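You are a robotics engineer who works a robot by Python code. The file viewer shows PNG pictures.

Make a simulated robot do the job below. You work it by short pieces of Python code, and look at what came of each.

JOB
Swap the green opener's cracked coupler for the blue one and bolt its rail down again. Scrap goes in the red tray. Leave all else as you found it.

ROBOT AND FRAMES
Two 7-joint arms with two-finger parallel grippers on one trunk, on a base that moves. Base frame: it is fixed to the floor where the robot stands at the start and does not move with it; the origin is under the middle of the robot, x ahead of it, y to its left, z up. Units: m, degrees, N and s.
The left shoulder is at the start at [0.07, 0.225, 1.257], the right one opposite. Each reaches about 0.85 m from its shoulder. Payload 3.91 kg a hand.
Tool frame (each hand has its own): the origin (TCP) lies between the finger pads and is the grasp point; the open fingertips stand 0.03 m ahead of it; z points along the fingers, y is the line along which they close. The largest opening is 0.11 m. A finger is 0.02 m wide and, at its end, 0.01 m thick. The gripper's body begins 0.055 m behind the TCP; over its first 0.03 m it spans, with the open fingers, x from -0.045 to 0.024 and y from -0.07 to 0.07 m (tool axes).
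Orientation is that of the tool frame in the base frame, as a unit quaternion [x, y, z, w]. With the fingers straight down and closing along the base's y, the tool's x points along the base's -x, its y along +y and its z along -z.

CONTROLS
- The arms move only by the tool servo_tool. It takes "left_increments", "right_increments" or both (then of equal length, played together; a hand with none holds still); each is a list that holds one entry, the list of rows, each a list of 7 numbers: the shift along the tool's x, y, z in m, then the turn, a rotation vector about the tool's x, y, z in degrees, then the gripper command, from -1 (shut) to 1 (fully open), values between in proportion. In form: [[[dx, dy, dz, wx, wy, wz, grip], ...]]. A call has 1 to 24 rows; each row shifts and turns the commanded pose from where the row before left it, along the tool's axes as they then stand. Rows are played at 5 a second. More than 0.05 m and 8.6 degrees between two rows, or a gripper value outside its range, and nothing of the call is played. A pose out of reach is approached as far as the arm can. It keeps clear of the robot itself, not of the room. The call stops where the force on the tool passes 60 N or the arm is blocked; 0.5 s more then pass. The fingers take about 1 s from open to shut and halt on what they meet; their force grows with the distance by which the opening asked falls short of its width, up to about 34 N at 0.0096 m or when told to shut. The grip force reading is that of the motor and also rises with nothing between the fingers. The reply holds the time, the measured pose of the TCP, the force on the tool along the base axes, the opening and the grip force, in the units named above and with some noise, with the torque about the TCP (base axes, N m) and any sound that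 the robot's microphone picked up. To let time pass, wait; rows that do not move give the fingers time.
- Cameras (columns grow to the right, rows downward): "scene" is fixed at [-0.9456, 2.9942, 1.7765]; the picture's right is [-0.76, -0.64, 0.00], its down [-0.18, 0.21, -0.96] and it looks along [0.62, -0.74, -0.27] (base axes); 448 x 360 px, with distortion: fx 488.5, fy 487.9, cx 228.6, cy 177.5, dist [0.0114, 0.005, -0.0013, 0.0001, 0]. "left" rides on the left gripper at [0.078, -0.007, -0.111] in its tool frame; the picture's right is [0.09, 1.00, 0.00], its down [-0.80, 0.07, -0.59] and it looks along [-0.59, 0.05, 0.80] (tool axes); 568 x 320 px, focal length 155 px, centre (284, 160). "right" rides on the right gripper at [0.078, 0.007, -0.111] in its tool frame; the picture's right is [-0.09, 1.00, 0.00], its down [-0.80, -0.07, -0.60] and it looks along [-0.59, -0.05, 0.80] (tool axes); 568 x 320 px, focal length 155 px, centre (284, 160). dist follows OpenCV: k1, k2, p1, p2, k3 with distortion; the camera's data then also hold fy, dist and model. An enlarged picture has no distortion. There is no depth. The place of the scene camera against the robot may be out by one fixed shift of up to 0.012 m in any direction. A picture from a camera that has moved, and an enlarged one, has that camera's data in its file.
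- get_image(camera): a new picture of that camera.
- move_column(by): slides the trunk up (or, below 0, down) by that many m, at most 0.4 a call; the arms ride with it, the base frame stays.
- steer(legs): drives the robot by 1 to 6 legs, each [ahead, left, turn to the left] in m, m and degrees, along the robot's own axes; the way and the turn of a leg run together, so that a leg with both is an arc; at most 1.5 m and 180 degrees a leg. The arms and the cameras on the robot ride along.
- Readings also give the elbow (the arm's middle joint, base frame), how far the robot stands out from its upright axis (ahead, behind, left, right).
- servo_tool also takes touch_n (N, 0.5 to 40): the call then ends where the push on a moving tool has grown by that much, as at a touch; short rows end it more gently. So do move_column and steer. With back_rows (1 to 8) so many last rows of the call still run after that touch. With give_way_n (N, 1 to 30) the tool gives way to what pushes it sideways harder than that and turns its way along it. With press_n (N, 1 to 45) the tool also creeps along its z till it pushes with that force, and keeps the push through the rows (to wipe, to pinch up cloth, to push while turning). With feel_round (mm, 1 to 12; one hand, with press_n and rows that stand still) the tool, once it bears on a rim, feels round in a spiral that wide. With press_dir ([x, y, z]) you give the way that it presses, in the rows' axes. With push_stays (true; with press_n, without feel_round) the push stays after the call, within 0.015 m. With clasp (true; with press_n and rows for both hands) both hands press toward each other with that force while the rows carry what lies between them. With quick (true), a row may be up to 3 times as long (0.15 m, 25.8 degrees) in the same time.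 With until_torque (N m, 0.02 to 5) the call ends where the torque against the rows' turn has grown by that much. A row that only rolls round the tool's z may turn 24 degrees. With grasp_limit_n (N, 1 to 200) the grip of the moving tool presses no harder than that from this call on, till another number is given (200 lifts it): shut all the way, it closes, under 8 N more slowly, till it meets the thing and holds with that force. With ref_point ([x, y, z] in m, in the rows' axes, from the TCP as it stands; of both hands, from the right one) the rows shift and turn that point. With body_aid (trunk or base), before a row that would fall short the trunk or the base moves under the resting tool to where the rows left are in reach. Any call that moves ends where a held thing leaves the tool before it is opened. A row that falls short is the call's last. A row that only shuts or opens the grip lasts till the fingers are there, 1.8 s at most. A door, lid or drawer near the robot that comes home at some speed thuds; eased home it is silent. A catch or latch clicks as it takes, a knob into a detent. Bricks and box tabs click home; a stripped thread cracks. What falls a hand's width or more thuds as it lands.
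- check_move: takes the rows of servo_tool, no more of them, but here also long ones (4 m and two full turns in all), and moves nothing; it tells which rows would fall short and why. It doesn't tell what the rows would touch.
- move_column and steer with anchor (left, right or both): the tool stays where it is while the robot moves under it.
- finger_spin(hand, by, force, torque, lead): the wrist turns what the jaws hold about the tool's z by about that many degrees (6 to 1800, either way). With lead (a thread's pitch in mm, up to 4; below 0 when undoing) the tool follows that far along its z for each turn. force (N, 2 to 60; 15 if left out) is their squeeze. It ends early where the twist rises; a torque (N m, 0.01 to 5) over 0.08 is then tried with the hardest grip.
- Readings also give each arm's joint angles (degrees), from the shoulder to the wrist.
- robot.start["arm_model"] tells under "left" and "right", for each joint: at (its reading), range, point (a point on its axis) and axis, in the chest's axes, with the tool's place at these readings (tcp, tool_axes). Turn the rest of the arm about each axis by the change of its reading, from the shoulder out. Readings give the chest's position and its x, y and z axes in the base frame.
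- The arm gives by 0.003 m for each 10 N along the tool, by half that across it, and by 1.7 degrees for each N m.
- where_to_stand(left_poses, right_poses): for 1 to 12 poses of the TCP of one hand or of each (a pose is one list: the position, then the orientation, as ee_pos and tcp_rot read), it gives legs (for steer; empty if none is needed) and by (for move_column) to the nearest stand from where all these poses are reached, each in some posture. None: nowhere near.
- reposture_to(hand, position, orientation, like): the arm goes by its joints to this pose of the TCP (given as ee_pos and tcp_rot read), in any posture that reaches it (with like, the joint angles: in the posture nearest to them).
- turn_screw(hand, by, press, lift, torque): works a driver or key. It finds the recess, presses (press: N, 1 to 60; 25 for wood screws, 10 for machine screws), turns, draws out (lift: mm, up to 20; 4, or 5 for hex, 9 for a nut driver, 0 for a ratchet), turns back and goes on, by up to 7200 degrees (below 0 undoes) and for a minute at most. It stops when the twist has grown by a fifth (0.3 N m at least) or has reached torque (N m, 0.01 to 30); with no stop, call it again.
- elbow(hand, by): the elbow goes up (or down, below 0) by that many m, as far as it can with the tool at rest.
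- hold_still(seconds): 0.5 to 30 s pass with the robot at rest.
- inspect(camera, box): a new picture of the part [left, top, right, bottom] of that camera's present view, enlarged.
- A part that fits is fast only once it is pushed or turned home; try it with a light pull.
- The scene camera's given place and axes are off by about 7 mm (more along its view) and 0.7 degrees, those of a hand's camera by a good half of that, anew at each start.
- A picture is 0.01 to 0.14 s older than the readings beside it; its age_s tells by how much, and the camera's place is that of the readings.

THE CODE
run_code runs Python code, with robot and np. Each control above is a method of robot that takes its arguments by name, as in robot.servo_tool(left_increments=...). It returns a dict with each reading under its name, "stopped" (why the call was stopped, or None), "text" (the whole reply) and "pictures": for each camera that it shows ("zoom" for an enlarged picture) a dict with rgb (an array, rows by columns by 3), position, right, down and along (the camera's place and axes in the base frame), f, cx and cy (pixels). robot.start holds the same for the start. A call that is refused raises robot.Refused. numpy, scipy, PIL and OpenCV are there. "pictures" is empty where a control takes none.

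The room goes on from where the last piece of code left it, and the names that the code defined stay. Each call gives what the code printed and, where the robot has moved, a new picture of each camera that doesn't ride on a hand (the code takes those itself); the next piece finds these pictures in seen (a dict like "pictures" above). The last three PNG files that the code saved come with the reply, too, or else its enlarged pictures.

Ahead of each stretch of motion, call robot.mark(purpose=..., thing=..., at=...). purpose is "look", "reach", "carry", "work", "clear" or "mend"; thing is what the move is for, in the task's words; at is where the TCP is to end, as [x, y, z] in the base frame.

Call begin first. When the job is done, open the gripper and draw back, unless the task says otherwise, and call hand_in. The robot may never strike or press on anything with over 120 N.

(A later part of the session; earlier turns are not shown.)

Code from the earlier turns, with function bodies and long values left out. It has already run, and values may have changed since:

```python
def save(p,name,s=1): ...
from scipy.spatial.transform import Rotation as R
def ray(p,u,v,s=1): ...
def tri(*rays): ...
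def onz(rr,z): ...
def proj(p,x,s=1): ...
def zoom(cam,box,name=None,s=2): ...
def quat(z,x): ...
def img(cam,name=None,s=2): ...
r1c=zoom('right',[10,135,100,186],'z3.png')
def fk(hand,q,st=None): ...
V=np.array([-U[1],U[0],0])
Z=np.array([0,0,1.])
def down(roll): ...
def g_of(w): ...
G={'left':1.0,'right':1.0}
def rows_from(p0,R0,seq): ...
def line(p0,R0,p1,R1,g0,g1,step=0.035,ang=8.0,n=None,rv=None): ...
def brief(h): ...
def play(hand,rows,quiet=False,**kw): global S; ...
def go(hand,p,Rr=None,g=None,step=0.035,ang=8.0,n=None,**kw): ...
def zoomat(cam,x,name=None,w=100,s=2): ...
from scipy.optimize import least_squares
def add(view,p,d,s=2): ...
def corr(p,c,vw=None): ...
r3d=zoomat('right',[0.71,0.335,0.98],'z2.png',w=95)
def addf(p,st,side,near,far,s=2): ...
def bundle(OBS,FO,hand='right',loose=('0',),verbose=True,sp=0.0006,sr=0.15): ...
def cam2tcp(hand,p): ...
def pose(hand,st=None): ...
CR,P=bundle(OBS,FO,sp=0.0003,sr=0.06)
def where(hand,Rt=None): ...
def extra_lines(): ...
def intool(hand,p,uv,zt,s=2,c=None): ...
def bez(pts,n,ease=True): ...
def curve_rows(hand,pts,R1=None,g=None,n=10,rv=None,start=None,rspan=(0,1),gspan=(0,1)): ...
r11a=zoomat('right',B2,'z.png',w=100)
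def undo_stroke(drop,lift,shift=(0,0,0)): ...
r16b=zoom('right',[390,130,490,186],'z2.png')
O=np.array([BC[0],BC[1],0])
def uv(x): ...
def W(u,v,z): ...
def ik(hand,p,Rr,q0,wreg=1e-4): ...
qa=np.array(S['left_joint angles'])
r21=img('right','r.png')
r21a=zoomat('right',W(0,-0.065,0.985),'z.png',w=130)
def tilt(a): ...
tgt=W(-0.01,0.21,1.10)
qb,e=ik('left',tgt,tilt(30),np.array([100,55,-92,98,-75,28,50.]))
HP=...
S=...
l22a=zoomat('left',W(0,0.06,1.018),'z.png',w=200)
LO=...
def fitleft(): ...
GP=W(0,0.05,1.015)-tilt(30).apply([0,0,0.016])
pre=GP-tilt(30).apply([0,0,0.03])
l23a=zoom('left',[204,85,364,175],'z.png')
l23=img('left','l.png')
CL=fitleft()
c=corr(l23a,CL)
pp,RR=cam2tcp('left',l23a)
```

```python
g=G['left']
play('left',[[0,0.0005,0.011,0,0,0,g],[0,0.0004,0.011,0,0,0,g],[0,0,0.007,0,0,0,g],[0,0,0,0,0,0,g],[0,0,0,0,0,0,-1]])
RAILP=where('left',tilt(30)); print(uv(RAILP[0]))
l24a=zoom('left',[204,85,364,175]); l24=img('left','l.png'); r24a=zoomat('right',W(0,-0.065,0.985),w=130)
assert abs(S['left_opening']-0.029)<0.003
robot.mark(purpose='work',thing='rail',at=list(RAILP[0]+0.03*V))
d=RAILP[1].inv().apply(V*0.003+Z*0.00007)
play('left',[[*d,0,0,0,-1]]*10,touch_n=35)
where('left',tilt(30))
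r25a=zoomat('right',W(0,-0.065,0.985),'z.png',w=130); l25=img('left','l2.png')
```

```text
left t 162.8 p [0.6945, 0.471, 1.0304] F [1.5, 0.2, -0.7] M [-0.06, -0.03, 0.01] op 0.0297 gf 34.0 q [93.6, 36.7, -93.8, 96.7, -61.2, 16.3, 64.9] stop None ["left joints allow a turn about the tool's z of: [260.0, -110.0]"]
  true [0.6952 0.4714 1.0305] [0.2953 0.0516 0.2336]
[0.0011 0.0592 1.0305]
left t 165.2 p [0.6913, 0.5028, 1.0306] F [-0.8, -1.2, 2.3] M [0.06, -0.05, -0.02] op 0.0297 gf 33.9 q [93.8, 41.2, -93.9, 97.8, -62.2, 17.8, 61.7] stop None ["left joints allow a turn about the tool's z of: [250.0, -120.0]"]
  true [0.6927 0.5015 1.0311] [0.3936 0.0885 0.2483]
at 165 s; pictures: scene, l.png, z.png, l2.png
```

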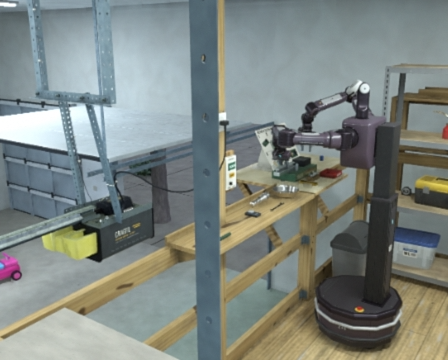

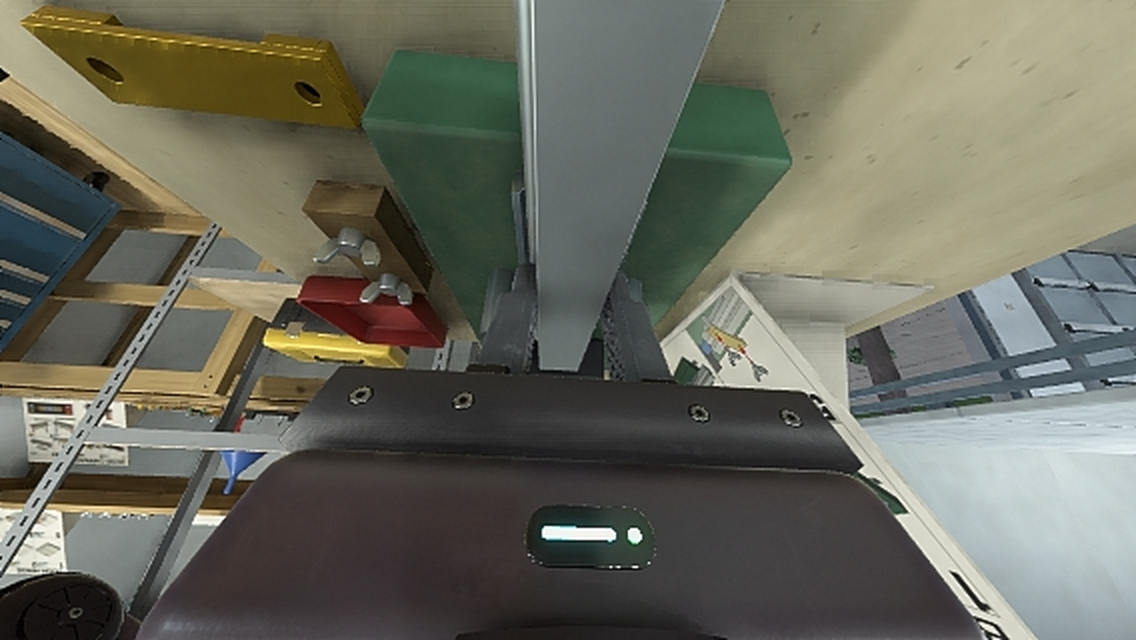

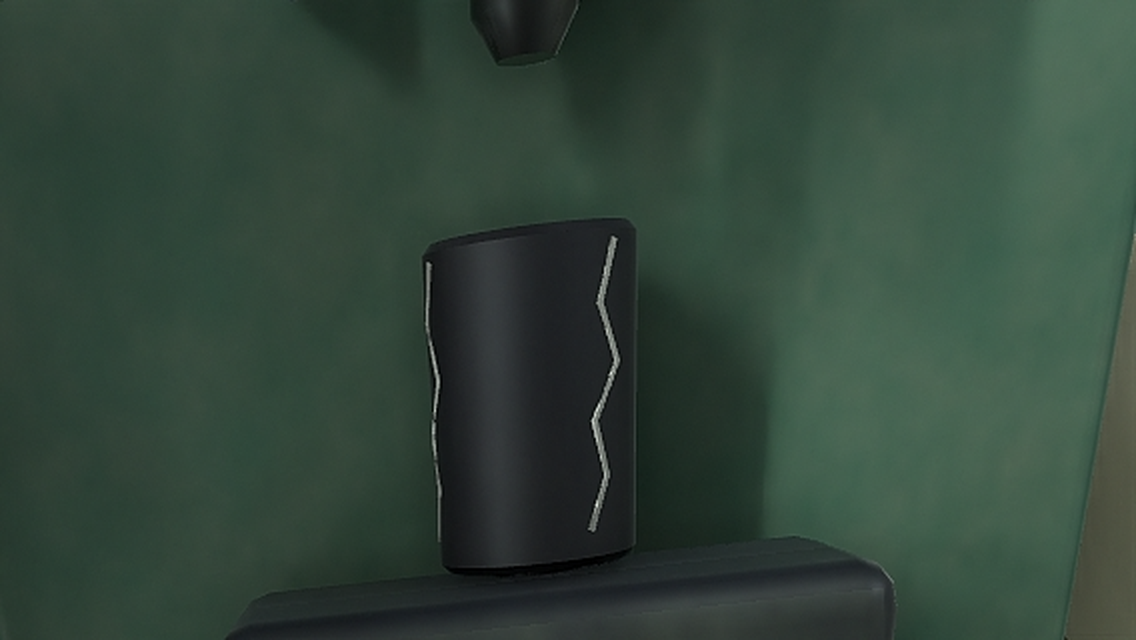

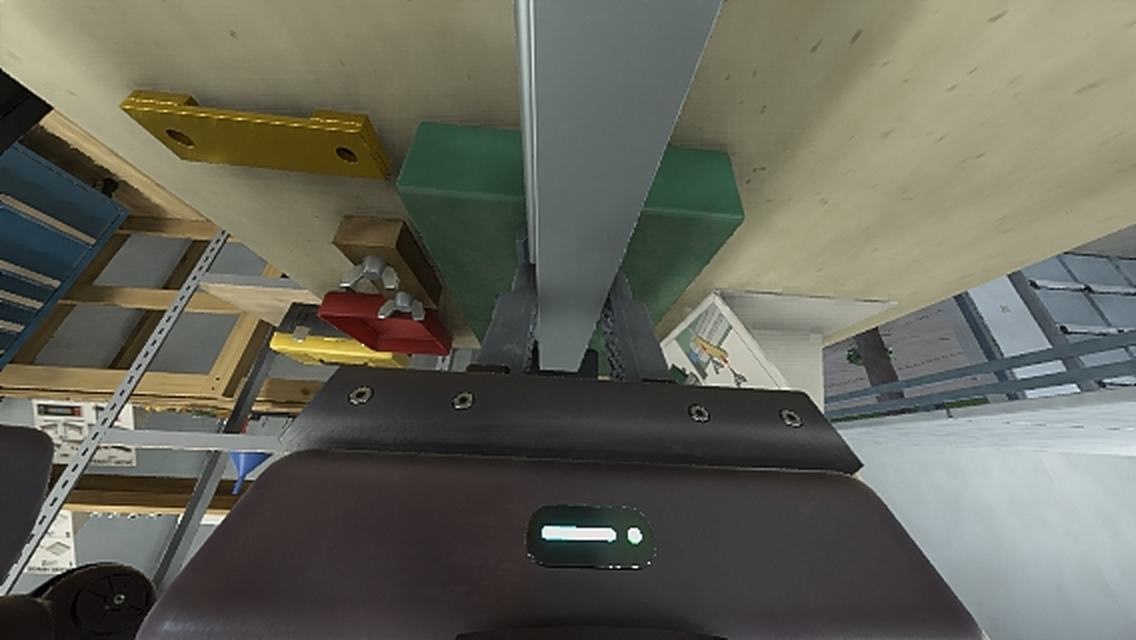

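```python
RAILQ=pose('left')
hold=RAILP[0]+0.19*V+0.015*Z
robot.mark(purpose='carry',thing='rail',at=list(hold))
rows=curve_rows('left',[RAILQ[0]+0.012*V+0.015*Z,hold],RAILQ[1],n=10)
print(robot.check_move(left_increments=[rows])['text'])
RAILROWS=rows
play('left',rows); where('left',tilt(30))
sil=[(r21a,[(426,270),(442,570),(636,245),(634,555)]),(r3d,[(385,229),(715,193),(421,515),(690,488)]),(r16b,[(378,203),(236,475),(760,440),(625,615)]),(r11a,[(1025,295),(1136,285),(1065,492),(1136,486)])]
def f(x):
    r=[]
    for p,qs in sil:
        for q in qs:
            o,d=ray(corr(p,CR),*q,2); n=np.cross(d,V);n/=np.linalg.norm(n); r.append(abs((W(x[0],0,x[1])-o)@n)-x[2])
    return np.array(r)*1e3
s=least_squares(f,[0,0.983,0.013]);print(s.x,s.fun.round(1)); CU,CZ,CRAD=s.x
print('ends',uv(onz(ray(corr(r25a,CR),530,226,2),CZ+CRAD-0.001)),uv(onz(ray(corr(r25a,CR),530,570,2),CZ+CRAD-0.001)),'motor face',uv(onz(ray(corr(r25a,CR),700,544,2),0.969)))
l26=img('left','l.png'); s26=zoom('scene',[248,130,338,202],'z.png',2.5)
```

```text
every row is in reach
left t 168.2 p [0.6756, 0.6625, 1.0438] F [0.8, 0.3, -6.9] M [0.11, 0.02, -0.01] op 0.0297 gf 34.4 q [98.7, 60.1, -97.0, 96.2, -70.5, 27.6, 41.7] stop None ["left joints allow a turn about the tool's z of: [230.0, -130.0]"]
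  true [0.6759 0.6616 1.0442] [ 0.205  -0.0149  0.267 ]
[-0.0002  0.9873  0.0136] [ 0.1  0.3 -0.5 -0.3  0.5  0.7 -0.3 -0.5  0.2 -0.2  0.   0.1 -0.2 -0.2
  0.2  0.2]
ends [-0.0009 -0.0619  0.9998] [-0.0021 -0.0972  0.9998] motor face [ 0.0262 -0.0991  0.969 ]
at 168 s; pictures: scene, l.png, z.png
```

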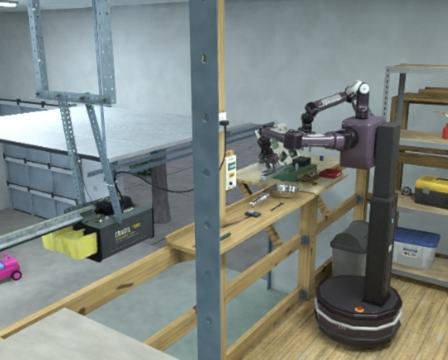

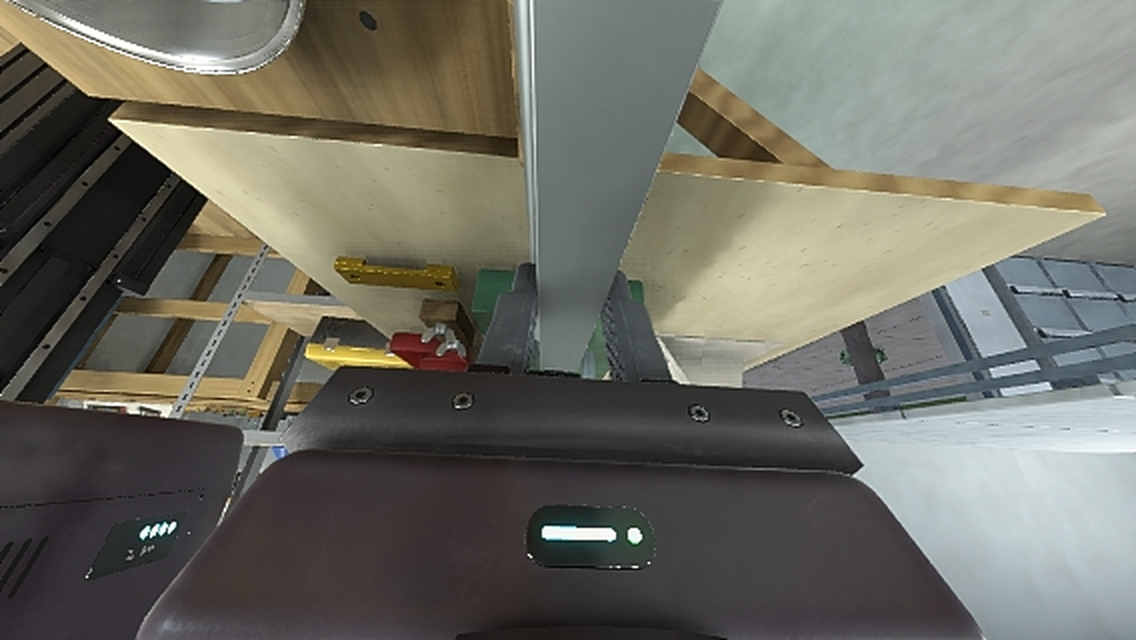

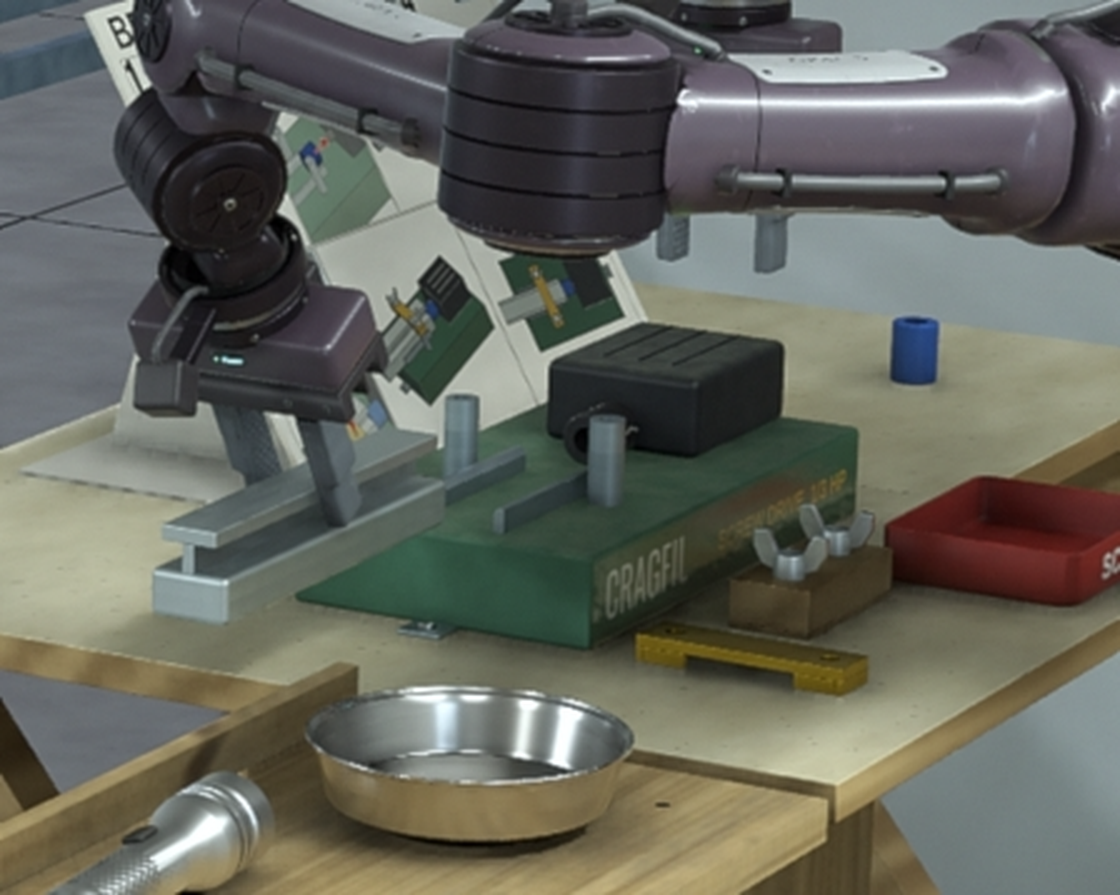

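```python
T30=tilt(30)
CG=W(0,-0.076,CZ)-T30.apply([0,0,0.020])
pre=CG-T30.apply([0,0,0.032])
robot.mark(purpose='reach',thing='cracked coupler',at=list(CG))
rows=curve_rows('right',[pre+[0,0,0.06]+0.005*V,pre],T30,g_of(0.042),n=9)
print(robot.check_move(right_increments=[rows+[[0,0,0.032,0,0,0,0],[*T30.inv().apply(V*0.03),0,0,0,0]]])['text'])
play('right',rows); where('right',T30)
r27a=zoomat('right',W(0,-0.06,0.99),'z.png',w=110); r27=img('right','r.png')
print(proj(corr(r27a,CR),W(CU,-0.062,CZ),2))
```

```text
every row is in reach
right t 170.8 p [0.7043, 0.3619, 1.0326] F [0.4, -0.1, -0.7] M [0.01, -0.02, -0.01] op 0.0426 gf 0.1 q [121.5, -13.0, -136.9, 77.8, -79.1, 36.6, -108.9] stop None ["right joints allow a turn about the tool's z of: [280.0, -50.0]"]
  true [0.7036 0.3626 1.0321] [-0.1684  0.3119  0.112 ]
[521.6828 314.1684]
at 171 s; pictures: scene, z.png, r.png
```

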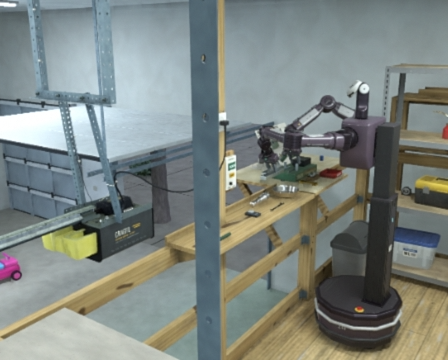

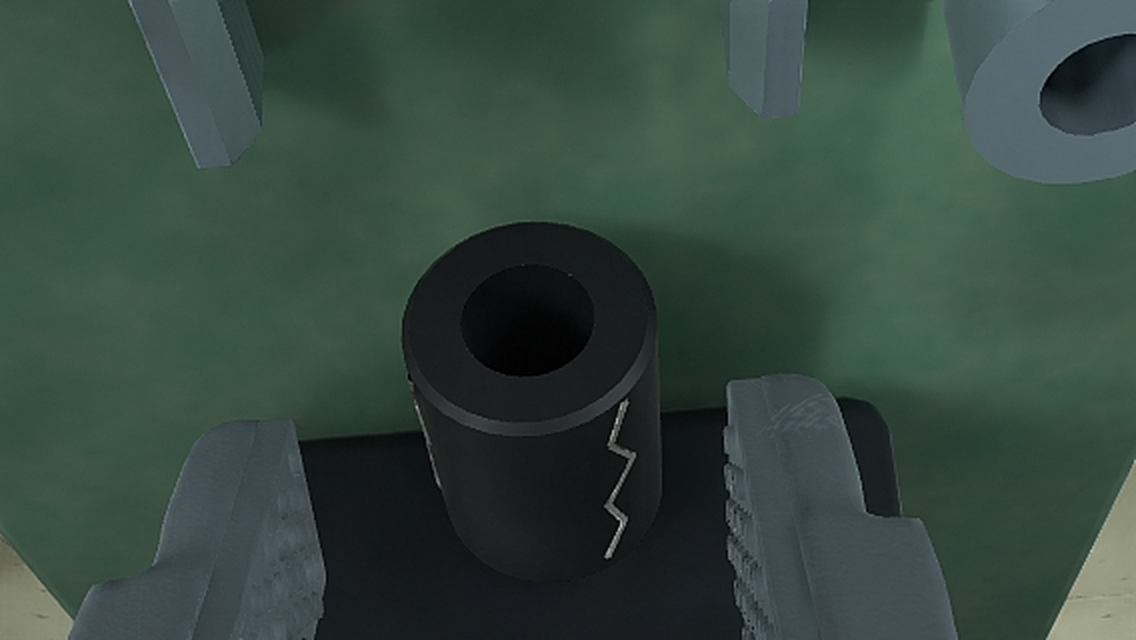

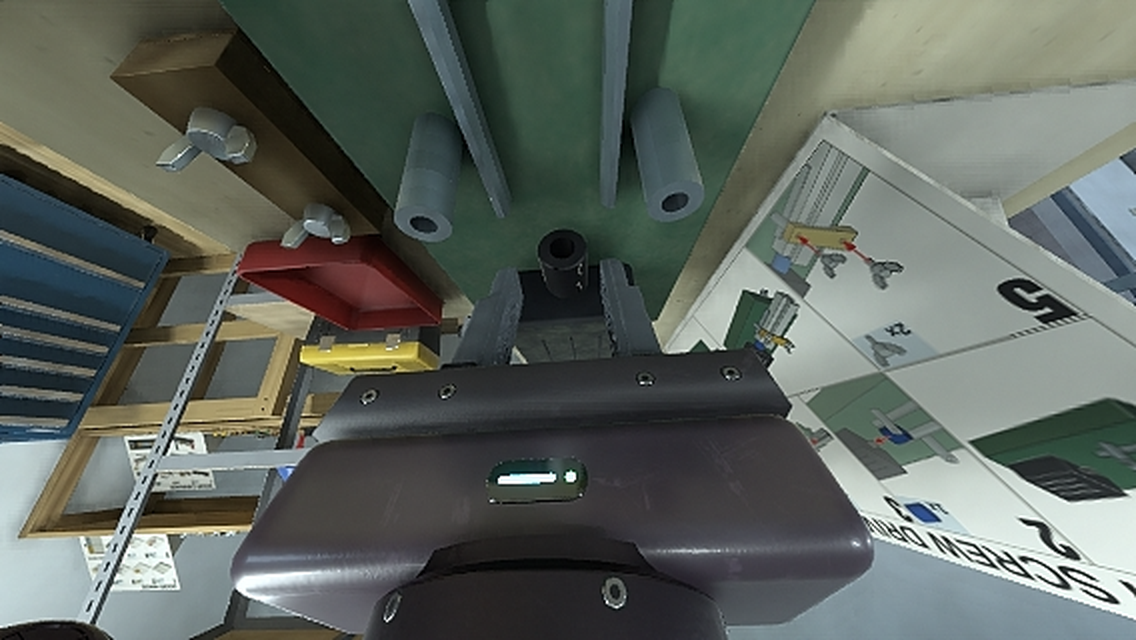

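```python
def onv(rr,v):
    o,d=rr; return o+d*(v-(o-O)@V)/(d@V)
e=onv(ray(corr(r27a,CR),528,320,2),-0.062); print(uv(e))
CG=e-0.014*V-T30.apply([0,0,0.020])
g=G['right']
play('right',curve_rows('right',[CG],T30,n=4)+[[0,0,0,0,0,0,g],[0,0,0,0,0,0,-1]])
CP=where('right',T30); print(uv(CP[0]))
CBOX=[225,92,335,154]
r28a=zoom('right',CBOX,'z.png')
assert abs(S['right_opening']-0.026)<0.003
robot.mark(purpose='work',thing='cracked coupler',at=list(CP[0]+0.022*V))
d=CP[1].inv().apply(V*0.00275)
play('right',[[*d,0,0,0,-1]]*8,touch_n=35)
CQ=where('right',T30); print(uv(CQ[0]))
r29a=zoom('right',[225,102,335,164],'z2.png'); r29=img('right','r.png')
```

```text
[ 0.0004 -0.062   0.9881]
right t 172.9 p [0.7059, 0.3453, 1.0056] F [-0.3, -1.1, 3.3] M [-0.02, 0.05, 0.01] op 0.0266 gf 34.4 q [118.9, -10.4, -137.9, 80.0, -76.4, 32.5, -106.1] stop None ["right joints allow a turn about the tool's z of: [280.0, -70.0]"]
  true [0.7057 0.3474 1.0066] [ 0.0911 -0.3335 -0.2913]
[-0.0008 -0.0652  1.0066]
right t 175.0 p [0.7044, 0.3676, 1.0061] F [-0.8, -0.4, 2.0] M [-0.05, 0.0, 0.02] op 0.0266 gf 34.0 q [117.8, -14.1, -137.7, 75.9, -77.7, 34.6, -106.7] stop None ["right joints allow a turn about the tool's z of: [280.0, -40.0]"]
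  true [0.7045 0.3695 1.0059] [-0.0281 -0.222  -0.2424]
[ 0.0002 -0.0431  1.0059]
at 175 s; pictures: scene, z.png, z2.png, r.png
```

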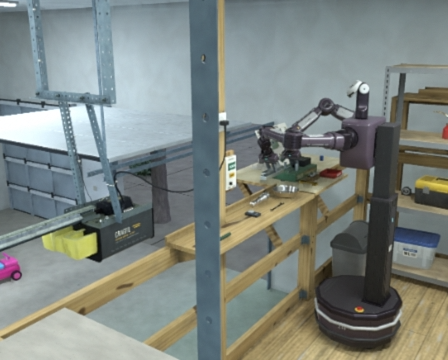

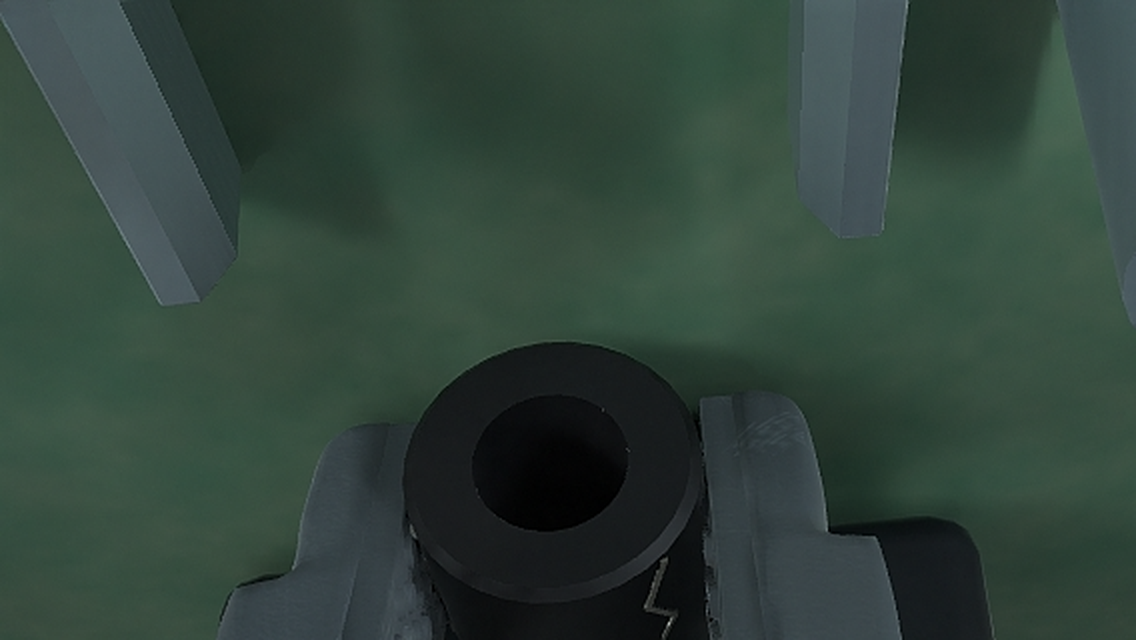

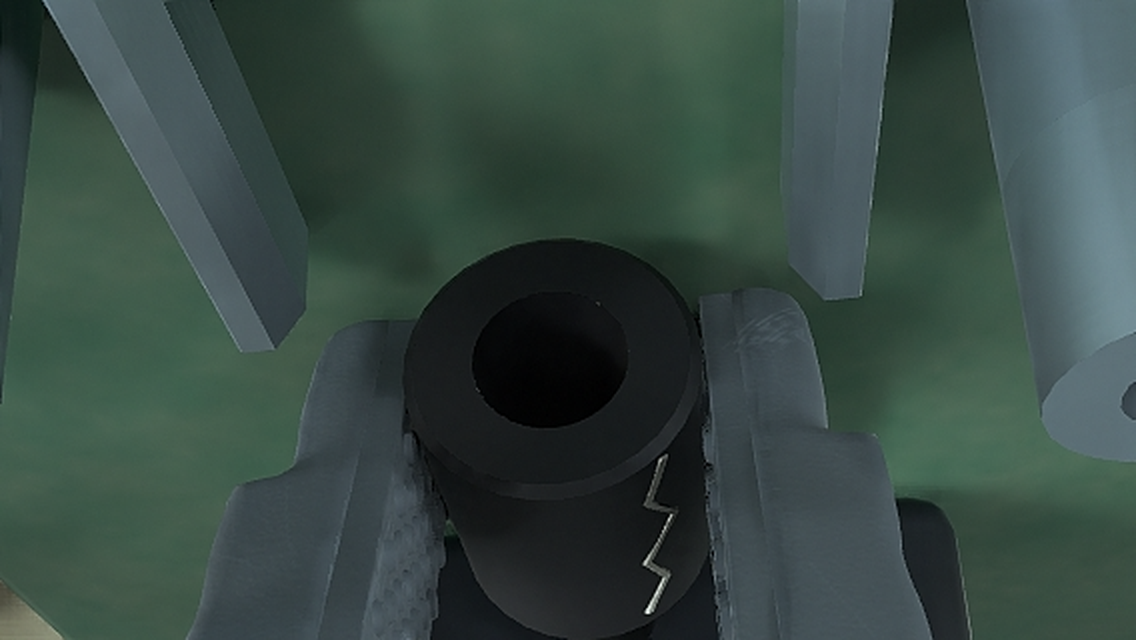

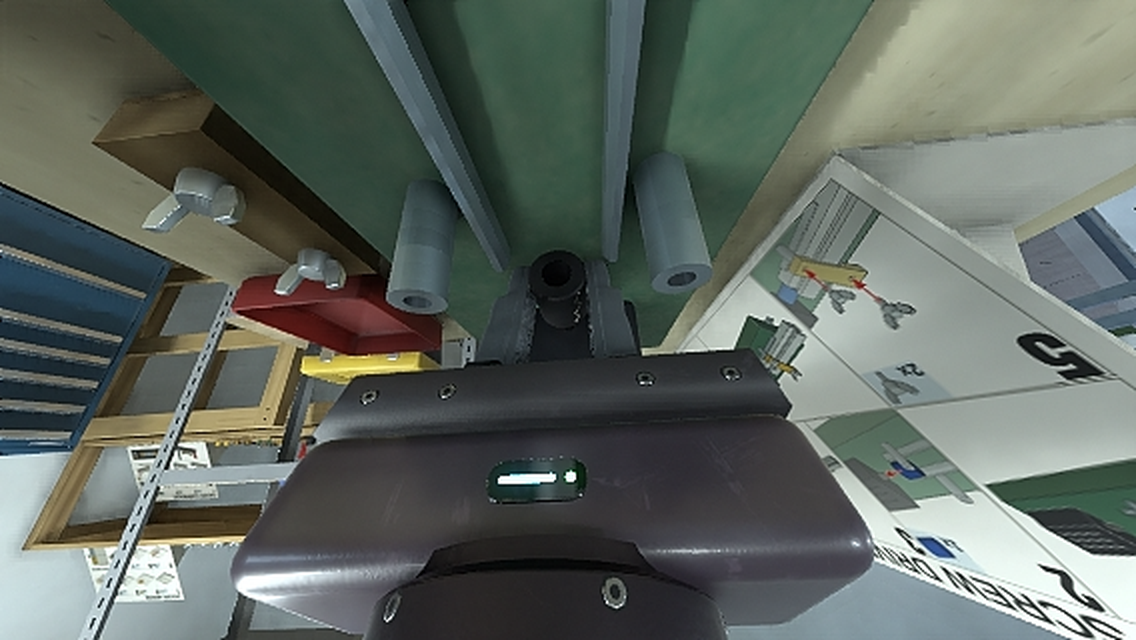

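```python
c21=corr(r21,CR)
tr=[uv(onz(ray(c21,*q,2),0.955)) for q in [(271,171),(398,156),(443,298),(345,304)]];print(tr)
TC=np.mean(tr,axis=0); TD=W(TC[0],TC[1],0.962)
robot.mark(purpose='carry',thing='cracked coupler',at=list(TD))
Ri=CQ[1].inv()
play('right',[[*Ri.apply(V*0.002+Z*0.002),0,0,0,-1],[*Ri.apply(V*0.001+Z*0.004),0,0,0,-1]]+[[*Ri.apply(Z*0.005),0,0,0,-1]]*8,touch_n=6)
print(uv(where('right',T30)[0]))
r30a=zoomat('right',W(0,-0.09,0.987),'z.png',w=100); r30=img('right','r.png')
```

```text
[array([-0.2493, -0.1055,  0.955 ]), array([-0.148 , -0.1041,  0.955 ]), array([-0.1556, -0.2294,  0.955 ]), array([-0.2559, -0.2278,  0.955 ])]
right t 177.4 p [0.702, 0.3709, 1.0504] F [0.2, 0.0, 0.2] M [0.01, -0.02, 0.01] op 0.0266 gf 34.4 q [123.3, -13.7, -135.9, 76.7, -81.0, 38.3, -110.2] stop None ["right joints allow a turn about the tool's z of: [280.0, -30.0]"]
  true [0.7029 0.371  1.0509] [ 0.0077 -0.2104 -0.2261]
[-0.0013 -0.0415  1.0509]
at 177 s; pictures: scene, z.png, r.png
```

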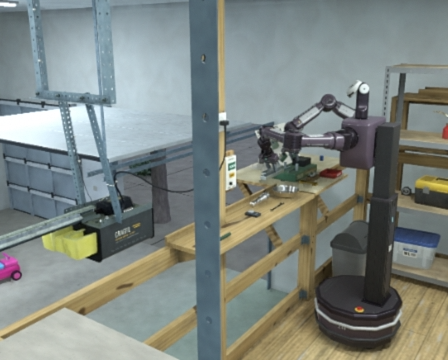

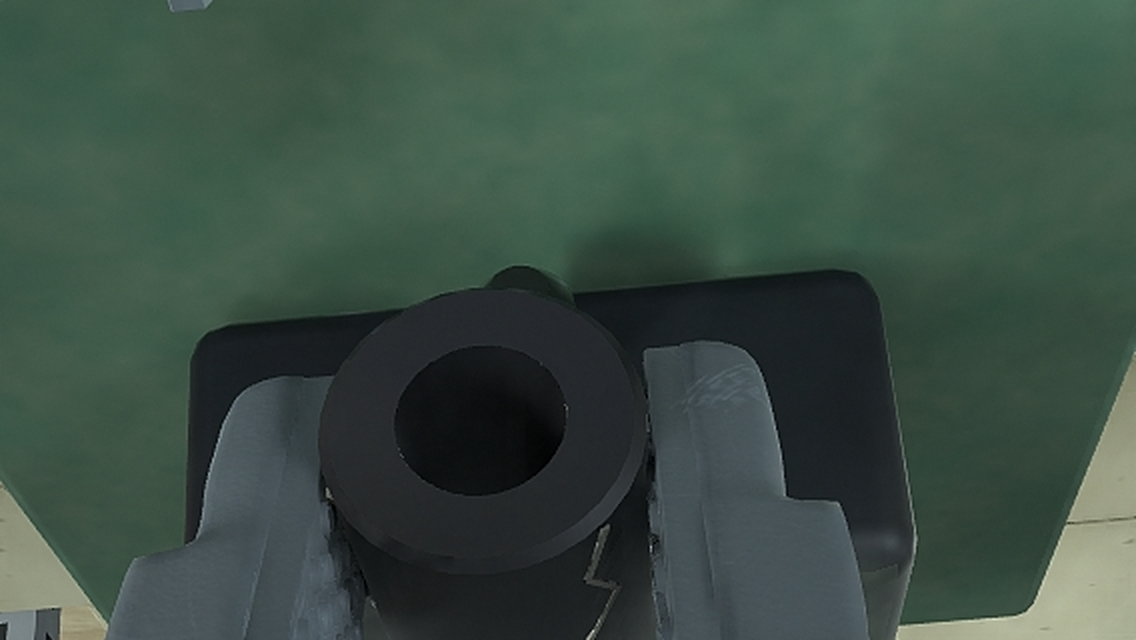

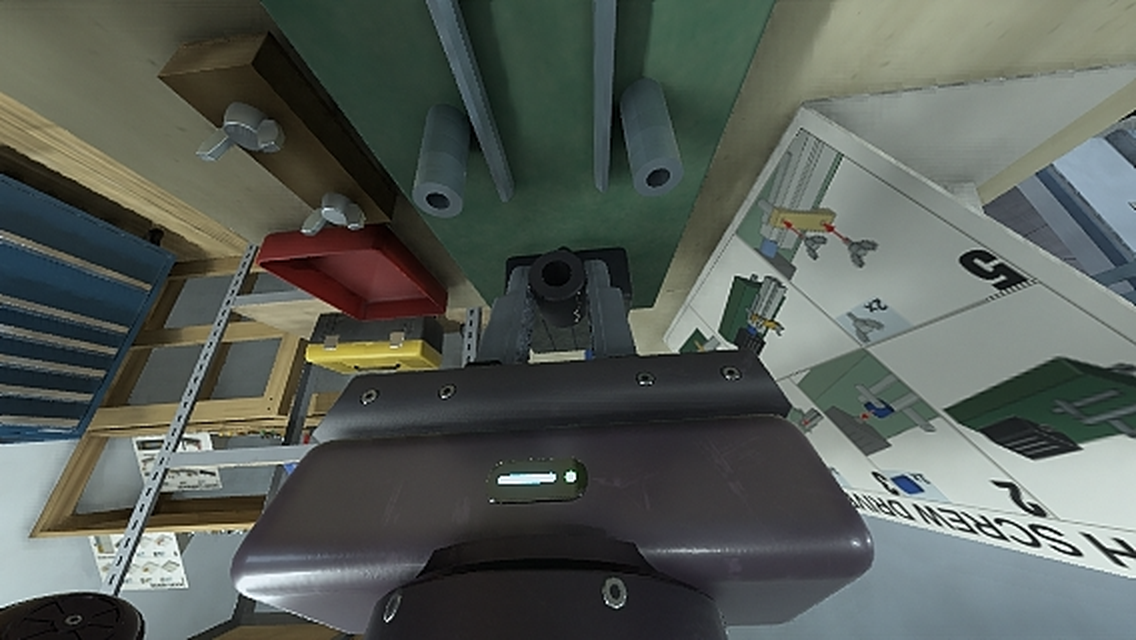

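```python
TD=W(-0.198,-0.167,0.926+0.0136+0.009)-T30.apply([0,0,0.020])
p,_=pose('right')
rows=curve_rows('right',[p+[0,0,0.04],TD+[0,0,0.14],TD+[0,0,0.07],TD],T30,n=12)
t=robot.check_move(right_increments=[rows])['text'];print(t)
assert 'every row' in t
play('right',rows)
Ri=pose('right')[1].inv()
play('right',[[*Ri.apply(-Z*0.002),0,0,0,-1]]*8,touch_n=3)
print(uv(where('right',T30)[0]))
r31=img('right','r.png')
c1=corr(r1c,CR)
BL=onz(ray(c1,409,360,2),0.959);print(BL,uv(BL),onz(ray(c1,637,247,2),0.923))
```

```text
every row is in reach
right t 180.1 p [0.5193, 0.236, 0.9665] F [-0.3, 0.3, -0.2] M [-0.03, 0.01, -0.01] op 0.0266 gf 34.4 q [124.6, 6.5, -134.1, 131.4, -68.4, 14.5, -72.3] stop None ["right joints allow a turn about the tool's z of: [240.0, -100.0]"]
right t 181.7 p [0.5183, 0.2358, 0.9605] F [0.5, -0.4, 2.2] M [0.01, 0.01, 0.02] op 0.0266 gf 34.1 q [123.4, 6.0, -134.7, 130.9, -68.1, 13.4, -72.0] stop stopped in row 5 (right hand): the force on the tool changed by as much as was asked; the commanded pose now lies on the row's line, as far along as the tool got ["right joints allow a turn about the tool's z of: [240.0, -100.0]", "stopped in row 5 (right hand): the force on the tool changed by as much as was asked; the commanded pose now lies on the row's line, as far along as the tool got"]
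  true [0.5177 0.2361 0.9597] [-0.1486 -0.0844  0.1913]
[-0.1989 -0.1573  0.9597]
[ 0.7687 -0.1015  0.959 ] [ 0.0173 -0.5181  0.959 ] [ 0.7691 -0.1023  0.923 ]
at 182 s; pictures: scene, r.png
```

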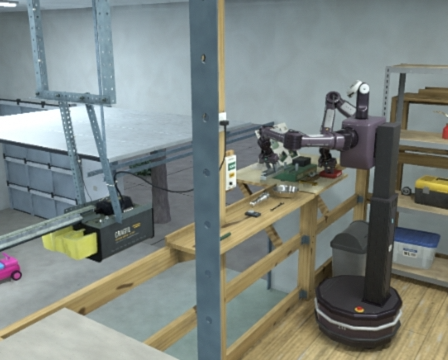

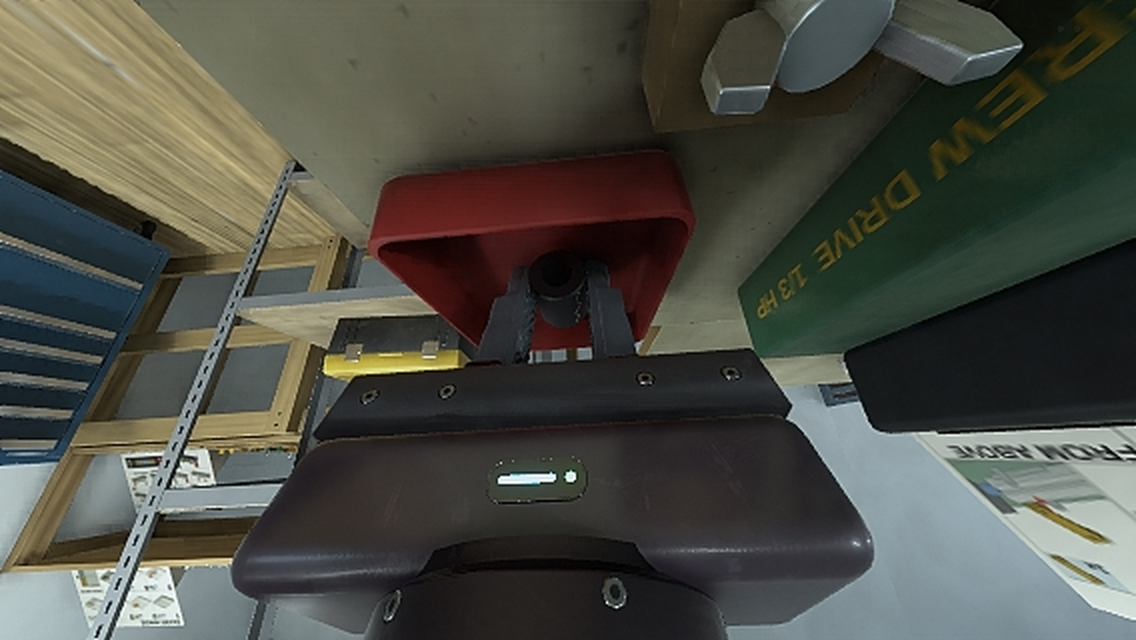

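```python
def pick(phi,a=60):
    d=np.array([np.cos(np.radians(phi)),np.sin(np.radians(phi)),0]); a=np.radians(a)
    return R.from_quat(quat(np.sin(a)*d-np.cos(a)*Z,np.cos(a)*d+np.sin(a)*Z))
def simq(hand,rows,q=None,start=None):
    q=np.array(S[hand+'_joint angles']) if q is None else q; p0,R0=start or pose(hand); out=[]
    for r_ in rows:
        p0=p0+R0.apply(r_[:3]);R0=R0*R.from_rotvec(r_[3:6],degrees=True); q,e=ik(hand,p0,R0,q); out.append((q,e,p0,R0))
    return out
p,_=pose('right'); G['right']=g_of(0.044)
for phi in [-20,-35,-50,-65]:
    RP=pick(phi); BGp=np.array([BL[0],BL[1],0.945])-RP.apply([0,0,0.02]); pre=BGp-RP.apply([0,0,0.075])
    rows=curve_rows('right',[p+[0,0,0.12],pre-RP.apply([0,0,0.08])+[0,0,0.06],pre],RP,g_of(0.055),n=20,rspan=(0.1,1),gspan=(0.2,1))
    print(phi,max(np.linalg.norm(r_[3:6]) for r_ in rows),robot.check_move(right_increments=[rows+[[0,0,0.075,0,0,0,0]]])['text'])
    o=simq('right',rows); print([ (x[0].round().tolist(),round(x[1],3)) for x in o[4::5]])
G['right']=-1
```

```text
-20 7.551986799476068 right hand would fall short: row 7, 8, 9, 10, 11, 12, 13, 14, 15, 16, 17, 18, 19, 20, 21 (row 7: joint 4, 5 at its end (1 is at the shoulder); short by 0.02 m and 6.0 degrees; another posture of the arm reaches the last pose; with body_aid the robot looks for a place from which the rows are in reach)
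[([140.0, 27.0, -136.0, 143.0, -70.0, 11.0, -64.0], np.float64(0.0)), ([154.0, 74.0, -147.0, 143.0, -84.0, -14.0, -71.0], np.float64(0.179)), ([113.0, 115.0, -110.0, 132.0, -59.0, -30.0, -94.0], np.float64(0.0)), ([116.0, 117.0, -137.0, 122.0, -7.0, -38.0, -96.0], np.float64(0.0))]
-35 8.101411783045645 right hand would fall short: row 11, 12, 13, 14, 15, 16, 17, 18 (row 11: joint 3, 4, 5 at its end (1 is at the shoulder); short by 0.024 m and 7.0 degrees; another posture of the arm reaches the last pose; with body_aid the robot looks for a place from which the rows are in reach)
[([139.0, 24.0, -134.0, 142.0, -70.0, 11.0, -60.0], np.float64(0.0)), ([151.0, 66.0, -146.0, 144.0, -84.0, -14.0, -57.0], np.float64(0.0)), ([86.0, 99.0, -89.0, 133.0, -65.0, -43.0, -65.0], np.float64(0.0)), ([75.0, 97.0, -103.0, 122.0, -13.0, -60.0, -62.0], np.float64(0.0))]
-50 8.669326876406576 every row is in reach
[([138.0, 21.0, -133.0, 140.0, -72.0, 12.0, -57.0], np.float64(0.0)), ([148.0, 46.0, -147.0, 141.0, -78.0, -11.0, -41.0], np.float64(0.0)), ([137.0, 70.0, -147.0, 128.0, -80.0, -43.0, -26.0], np.float64(0.0)), ([116.0, 62.0, -142.0, 112.0, -76.0, -58.0, 20.0], np.float64(0.0))]
-65 9.249425032691091 right hand would fall short: row 20 (row 20: joint 3, 5 at its end (1 is at the shoulder); short by 0.004 m and 5.0 degrees; another posture of the arm reaches the last pose; with body_aid the robot looks for a place from which the rows are in reach)
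[([136.0, 18.0, -133.0, 138.0, -73.0, 13.0, -54.0], np.float64(0.0)), ([144.0, 31.0, -147.0, 136.0, -76.0, -6.0, -29.0], np.float64(0.0)), ([130.0, 45.0, -147.0, 119.0, -84.0, -31.0, 0.0], np.float64(0.024)), ([113.0, 40.0, -147.0, 99.0, -84.0, -36.0, 44.0], np.float64(0.054))]
at 182 s; pictures: scene
```

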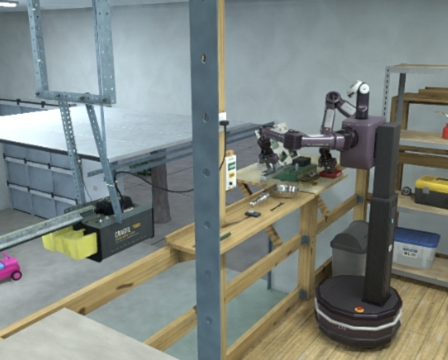

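```python
def compress(rows,k):
    out=[]
    for i in range(0,len(rows),k):
        p0=np.zeros(3);R0=R.identity()
        for r_ in rows[i:i+k]:
            p0=p0+R0.apply(r_[:3]);R0=R0*R.from_rotvec(r_[3:6],degrees=True)
        out.append([*p0,*R0.as_rotvec(degrees=True),rows[i][6]])
    return out
G['right']=g_of(0.044)
for phi in [-40,-45,-50,-55]:
    RP=pick(phi); BGp=np.array([BL[0],BL[1],0.945])-RP.apply([0,0,0.02]); pre=BGp-RP.apply([0,0,0.05])+[0,0,0.015]
    rows=curve_rows('right',[p+[0.0,0,0.11],np.array([0.69,0.04,1.09]),pre],RP,g_of(0.055),n=24,rspan=(0.1,1),gspan=(0.2,1))
    up=W(0,-0.04,1.04)
    back=curve_rows('right',[BGp+[0,0,0.17],up+[0,-0.1,0.12],up+[0,0,0.06],up],T30,n=24,start=(BGp,RP),rspan=(0.05,0.95))
    print(phi,max(np.linalg.norm(r_[3:6]) for r_ in rows),max(np.linalg.norm(r_[3:6]) for r_ in back),robot.check_move(right_increments=[compress(rows,2)+rows_from(pre,RP,[(BGp,RP,0)])+compress(back,3)])['text'])
    o=simq('right',rows+rows_from(pre,RP,[(BGp,RP,0)])+back); 
    for x in o[4::5]: print('   ',x[0].round().tolist(),round(x[1],3))
G['right']=-1
```

```text
-40 6.907493783833219 6.901649365154567 every row is in reach
    [135.0, 18.0, -133.0, 138.0, -70.0, 14.0, -63.0] 0.0
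    [148.0, 40.0, -146.0, 141.0, -72.0, -2.0, -54.0] 0.0
    [145.0, 72.0, -147.0, 132.0, -79.0, -30.0, -52.0] 0.0
    [138.0, 92.0, -147.0, 123.0, -57.0, -53.0, -56.0] 0.0
    [114.0, 80.0, -147.0, 105.0, -20.0, -56.0, -44.0] 0.0
    [128.0, 87.0, -137.0, 113.0, -52.0, -47.0, -59.0] 0.0
    [133.0, 63.0, -129.0, 117.0, -80.0, -23.0, -56.0] 0.0
    [132.0, 32.0, -124.0, 109.0, -84.0, 5.0, -67.0] 0.0
    [127.0, 1.0, -127.0, 87.0, -84.0, 27.0, -93.0] 0.0
-45 7.065312456534261 7.059664081445245 every row is in reach
    [135.0, 18.0, -133.0, 138.0, -71.0, 14.0, -63.0] 0.0
    [147.0, 38.0, -145.0, 140.0, -72.0, -2.0, -50.0] 0.0
    [143.0, 66.0, -147.0, 132.0, -79.0, -30.0, -44.0] 0.0
    [134.0, 81.0, -147.0, 121.0, -64.0, -52.0, -37.0] 0.0
    [114.0, 72.0, -147.0, 103.0, -35.0, -58.0, -24.0] 0.0
    [132.0, 79.0, -143.0, 112.0, -57.0, -47.0, -47.0] 0.0
    [136.0, 58.0, -134.0, 117.0, -79.0, -22.0, -50.0] 0.0
    [132.0, 30.0, -125.0, 109.0, -84.0, 5.0, -65.0] 0.0
    [127.0, 1.0, -127.0, 87.0, -84.0, 27.0, -93.0] 0.0
-50 7.224439063672154 7.218989896262943 every row is in reach
    [135.0, 17.0, -133.0, 138.0, -71.0, 14.0, -62.0] 0.0
    [146.0, 36.0, -145.0, 140.0, -73.0, -2.0, -47.0] 0.0
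    [141.0, 61.0, -147.0, 131.0, -80.0, -29.0, -37.0] 0.0
    [131.0, 70.0, -147.0, 119.0, -70.0, -50.0, -21.0] 0.0
    [113.0, 63.0, -147.0, 100.0, -49.0, -56.0, -4.0] 0.0
    [131.0, 71.0, -146.0, 110.0, -62.0, -46.0, -33.0] 0.0
    [136.0, 54.0, -136.0, 116.0, -80.0, -21.0, -44.0] 0.0
    [133.0, 28.0, -127.0, 108.0, -84.0, 6.0, -62.0] 0.0
    [127.0, -0.0, -128.0, 87.0, -84.0, 28.0, -92.0] 0.0
-55 7.384688779607716 7.379441926383921 every row is in reach
    [135.0, 17.0, -133.0, 137.0, -71.0, 14.0, -61.0] 0.0
    [145.0, 33.0, -144.0, 139.0, -74.0, -1.0, -44.0] 0.0
    [140.0, 55.0, -147.0, 130.0, -81.0, -27.0, -30.0] 0.0
    [128.0, 61.0, -147.0, 117.0, -76.0, -46.0, -8.0] 0.0
    [111.0, 56.0, -147.0, 96.0, -60.0, -52.0, 12.0] 0.0
    [129.0, 64.0, -146.0, 108.0, -67.0, -44.0, -21.0] 0.0
    [136.0, 50.0, -137.0, 115.0, -81.0, -20.0, -39.0] 0.0
    [133.0, 26.0, -128.0, 108.0, -84.0, 6.0, -60.0] 0.0
    [128.0, -1.0, -128.0, 87.0, -84.0, 28.0, -92.0] 0.0
at 182 s; pictures: scene
```

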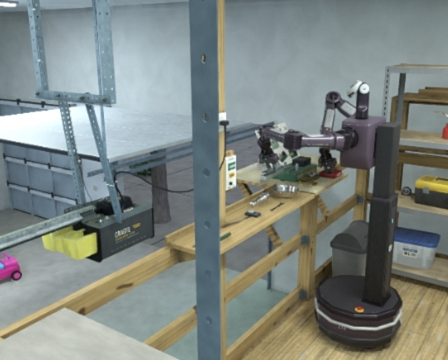

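```python
BOXES={'green':((-0.084,-0.245,0.9),(0.084,0.10,0.969)),'motor':((-0.044,-0.21,0.9),(0.044,-0.098,1.015)),'post1':((-0.052,-0.01,0.9),(-0.032,0.01,1.019)),'post2':((0.032,-0.01,0.9),(0.052,0.01,1.019)),'bolts':((-0.167,-0.08,0.9),(-0.123,0.02,0.972)),'table':((-0.3,-0.75,0.8),(0.4,0.25,0.923)),'card':((0.15,-0.27,0.9),(0.35,0.02,1.25))}
HPTS=np.array([[0.01,0.04,0.03],[0.01,-0.04,0.03],[-0.01,0.04,0.03],[-0.01,-0.04,0.03],[0.098,0.02,-0.10],[0.098,-0.01,-0.10],[0.11,0.007,-0.13],[0.024,0.07,-0.055],[0.024,-0.07,-0.055],[-0.03,0.07,-0.055],[-0.03,-0.07,-0.055],[-0.055,0.03,-0.065],[-0.055,-0.03,-0.065]])
def clearance(hand,rows,start=None):
    p0,R0=start or pose(hand); best={}
    for i,r_ in enumerate(rows):
        p0=p0+R0.apply(r_[:3]);R0=R0*R.from_rotvec(r_[3:6],degrees=True)
        w=np.array([uv(x) for x in p0+R0.apply(HPTS)])
        for k,(lo,hi) in BOXES.items():
            d=np.linalg.norm(np.maximum(0,np.maximum(np.array(lo)-w,w-np.array(hi))),axis=1)
            if k not in best or d.min()<best[k][0]: best[k]=(round(float(d.min()),3),i,int(d.argmin()))
    return best
RP=pick(-50); BGp=np.array([BL[0],BL[1],0.945])-RP.apply([0,0,0.02]); pre=BGp-RP.apply([0,0,0.05])+[0,0,0.015]
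robot.mark(purpose='clear',thing='cracked coupler',at=list(p+[0,0,0.06]))
play('right',[[0,0,0,0,0,0,g_of(0.042)]],quiet=True)
robot.mark(purpose='reach',thing='blue coupler',at=list(BGp))
rows=curve_rows('right',[p+[0.0,0,0.14],np.array([0.68,0.05,1.09]),pre],RP,g_of(0.052),n=24,rspan=(0.1,1),gspan=(0.2,1))
cl=clearance('right',rows);print(cl)
t=robot.check_move(right_increments=[rows])['text'];print(t)
assert 'every row' in t and min(v[0] for k,v in cl.items() if k!='table')>0.015
play('right',rows[:19]); r32a=zoomat('right',[BL[0],BL[1],0.945],'z.png',w=100)
print(proj(corr(r32a,CR),BL,2))
rest=rows[19:]
```

```text
{'green': (0.056, 0, 7), 'motor': (0.081, 14, 8), 'post1': (0.116, 3, 4), 'post2': (0.187, 0, 7), 'bolts': (0.036, 0, 4), 'table': (0.015, 0, 1), 'card': (0.174, 20, 8)}
every row is in reach
right t 187.6 p [0.7014, -0.0064, 1.0302] F [-0.4, -0.7, -0.1] M [0.0, 0.0, 0.01] op 0.0484 gf 0.0 q [130.1, 73.6, -141.5, 122.1, -75.2, -47.8, -27.7] stop None ["right joints allow a turn about the tool's z of: [200.0, -140.0]"]
[578.8524 271.7604]
at 188 s; pictures: scene, z.png
```

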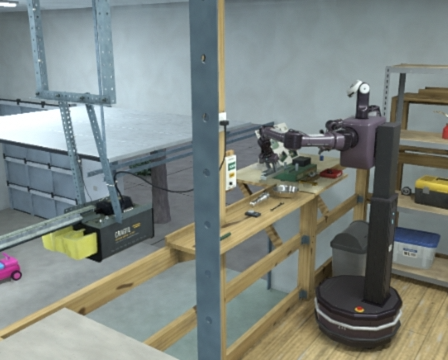

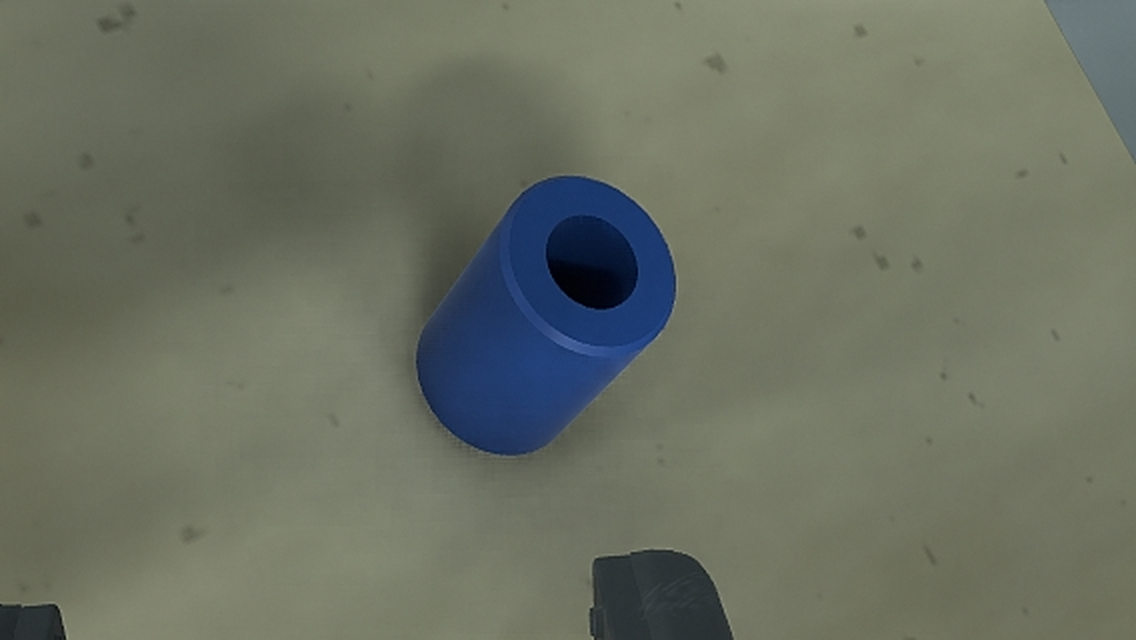

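```python
x,e=tri(ray(corr(r32a,CR),592,262,2),ray(c1,409,360,2));print(x,e)
BL2=x
BGp=BL2-0.014*Z-RP.apply([0,0,0.02]); pre=BGp-RP.apply([0,0,0.036])
play('right',curve_rows('right',[pre-RP.apply([0,0,0.015]),pre],RP,g_of(0.05),n=6))
where('right',RP)
r33a=zoomat('right',BL2-0.014*Z,'z.png',w=100); print(proj(corr(r33a,CR),BL2,2))
s33=zoom('scene',[280,130,360,194],'z2.png',2.5)
```

```text
[ 0.7704 -0.1057  0.9568] [0.0001, 0.0001]
right t 189.3 p [0.7394, -0.0681, 0.9705] F [-0.2, 0.4, 0.2] M [-0.01, -0.01, -0.01] op 0.0484 gf 0.1 q [99.6, 73.6, -124.3, 106.2, -57.9, -64.2, -8.0] stop None ["right joints allow a turn about the tool's z of: [200.0, -170.0]"]
  true [ 0.7396 -0.0671  0.9701] [-0.1089 -0.1286 -0.1927]
[513.9818 238.8883]
at 189 s; pictures: scene, z.png, z2.png
```

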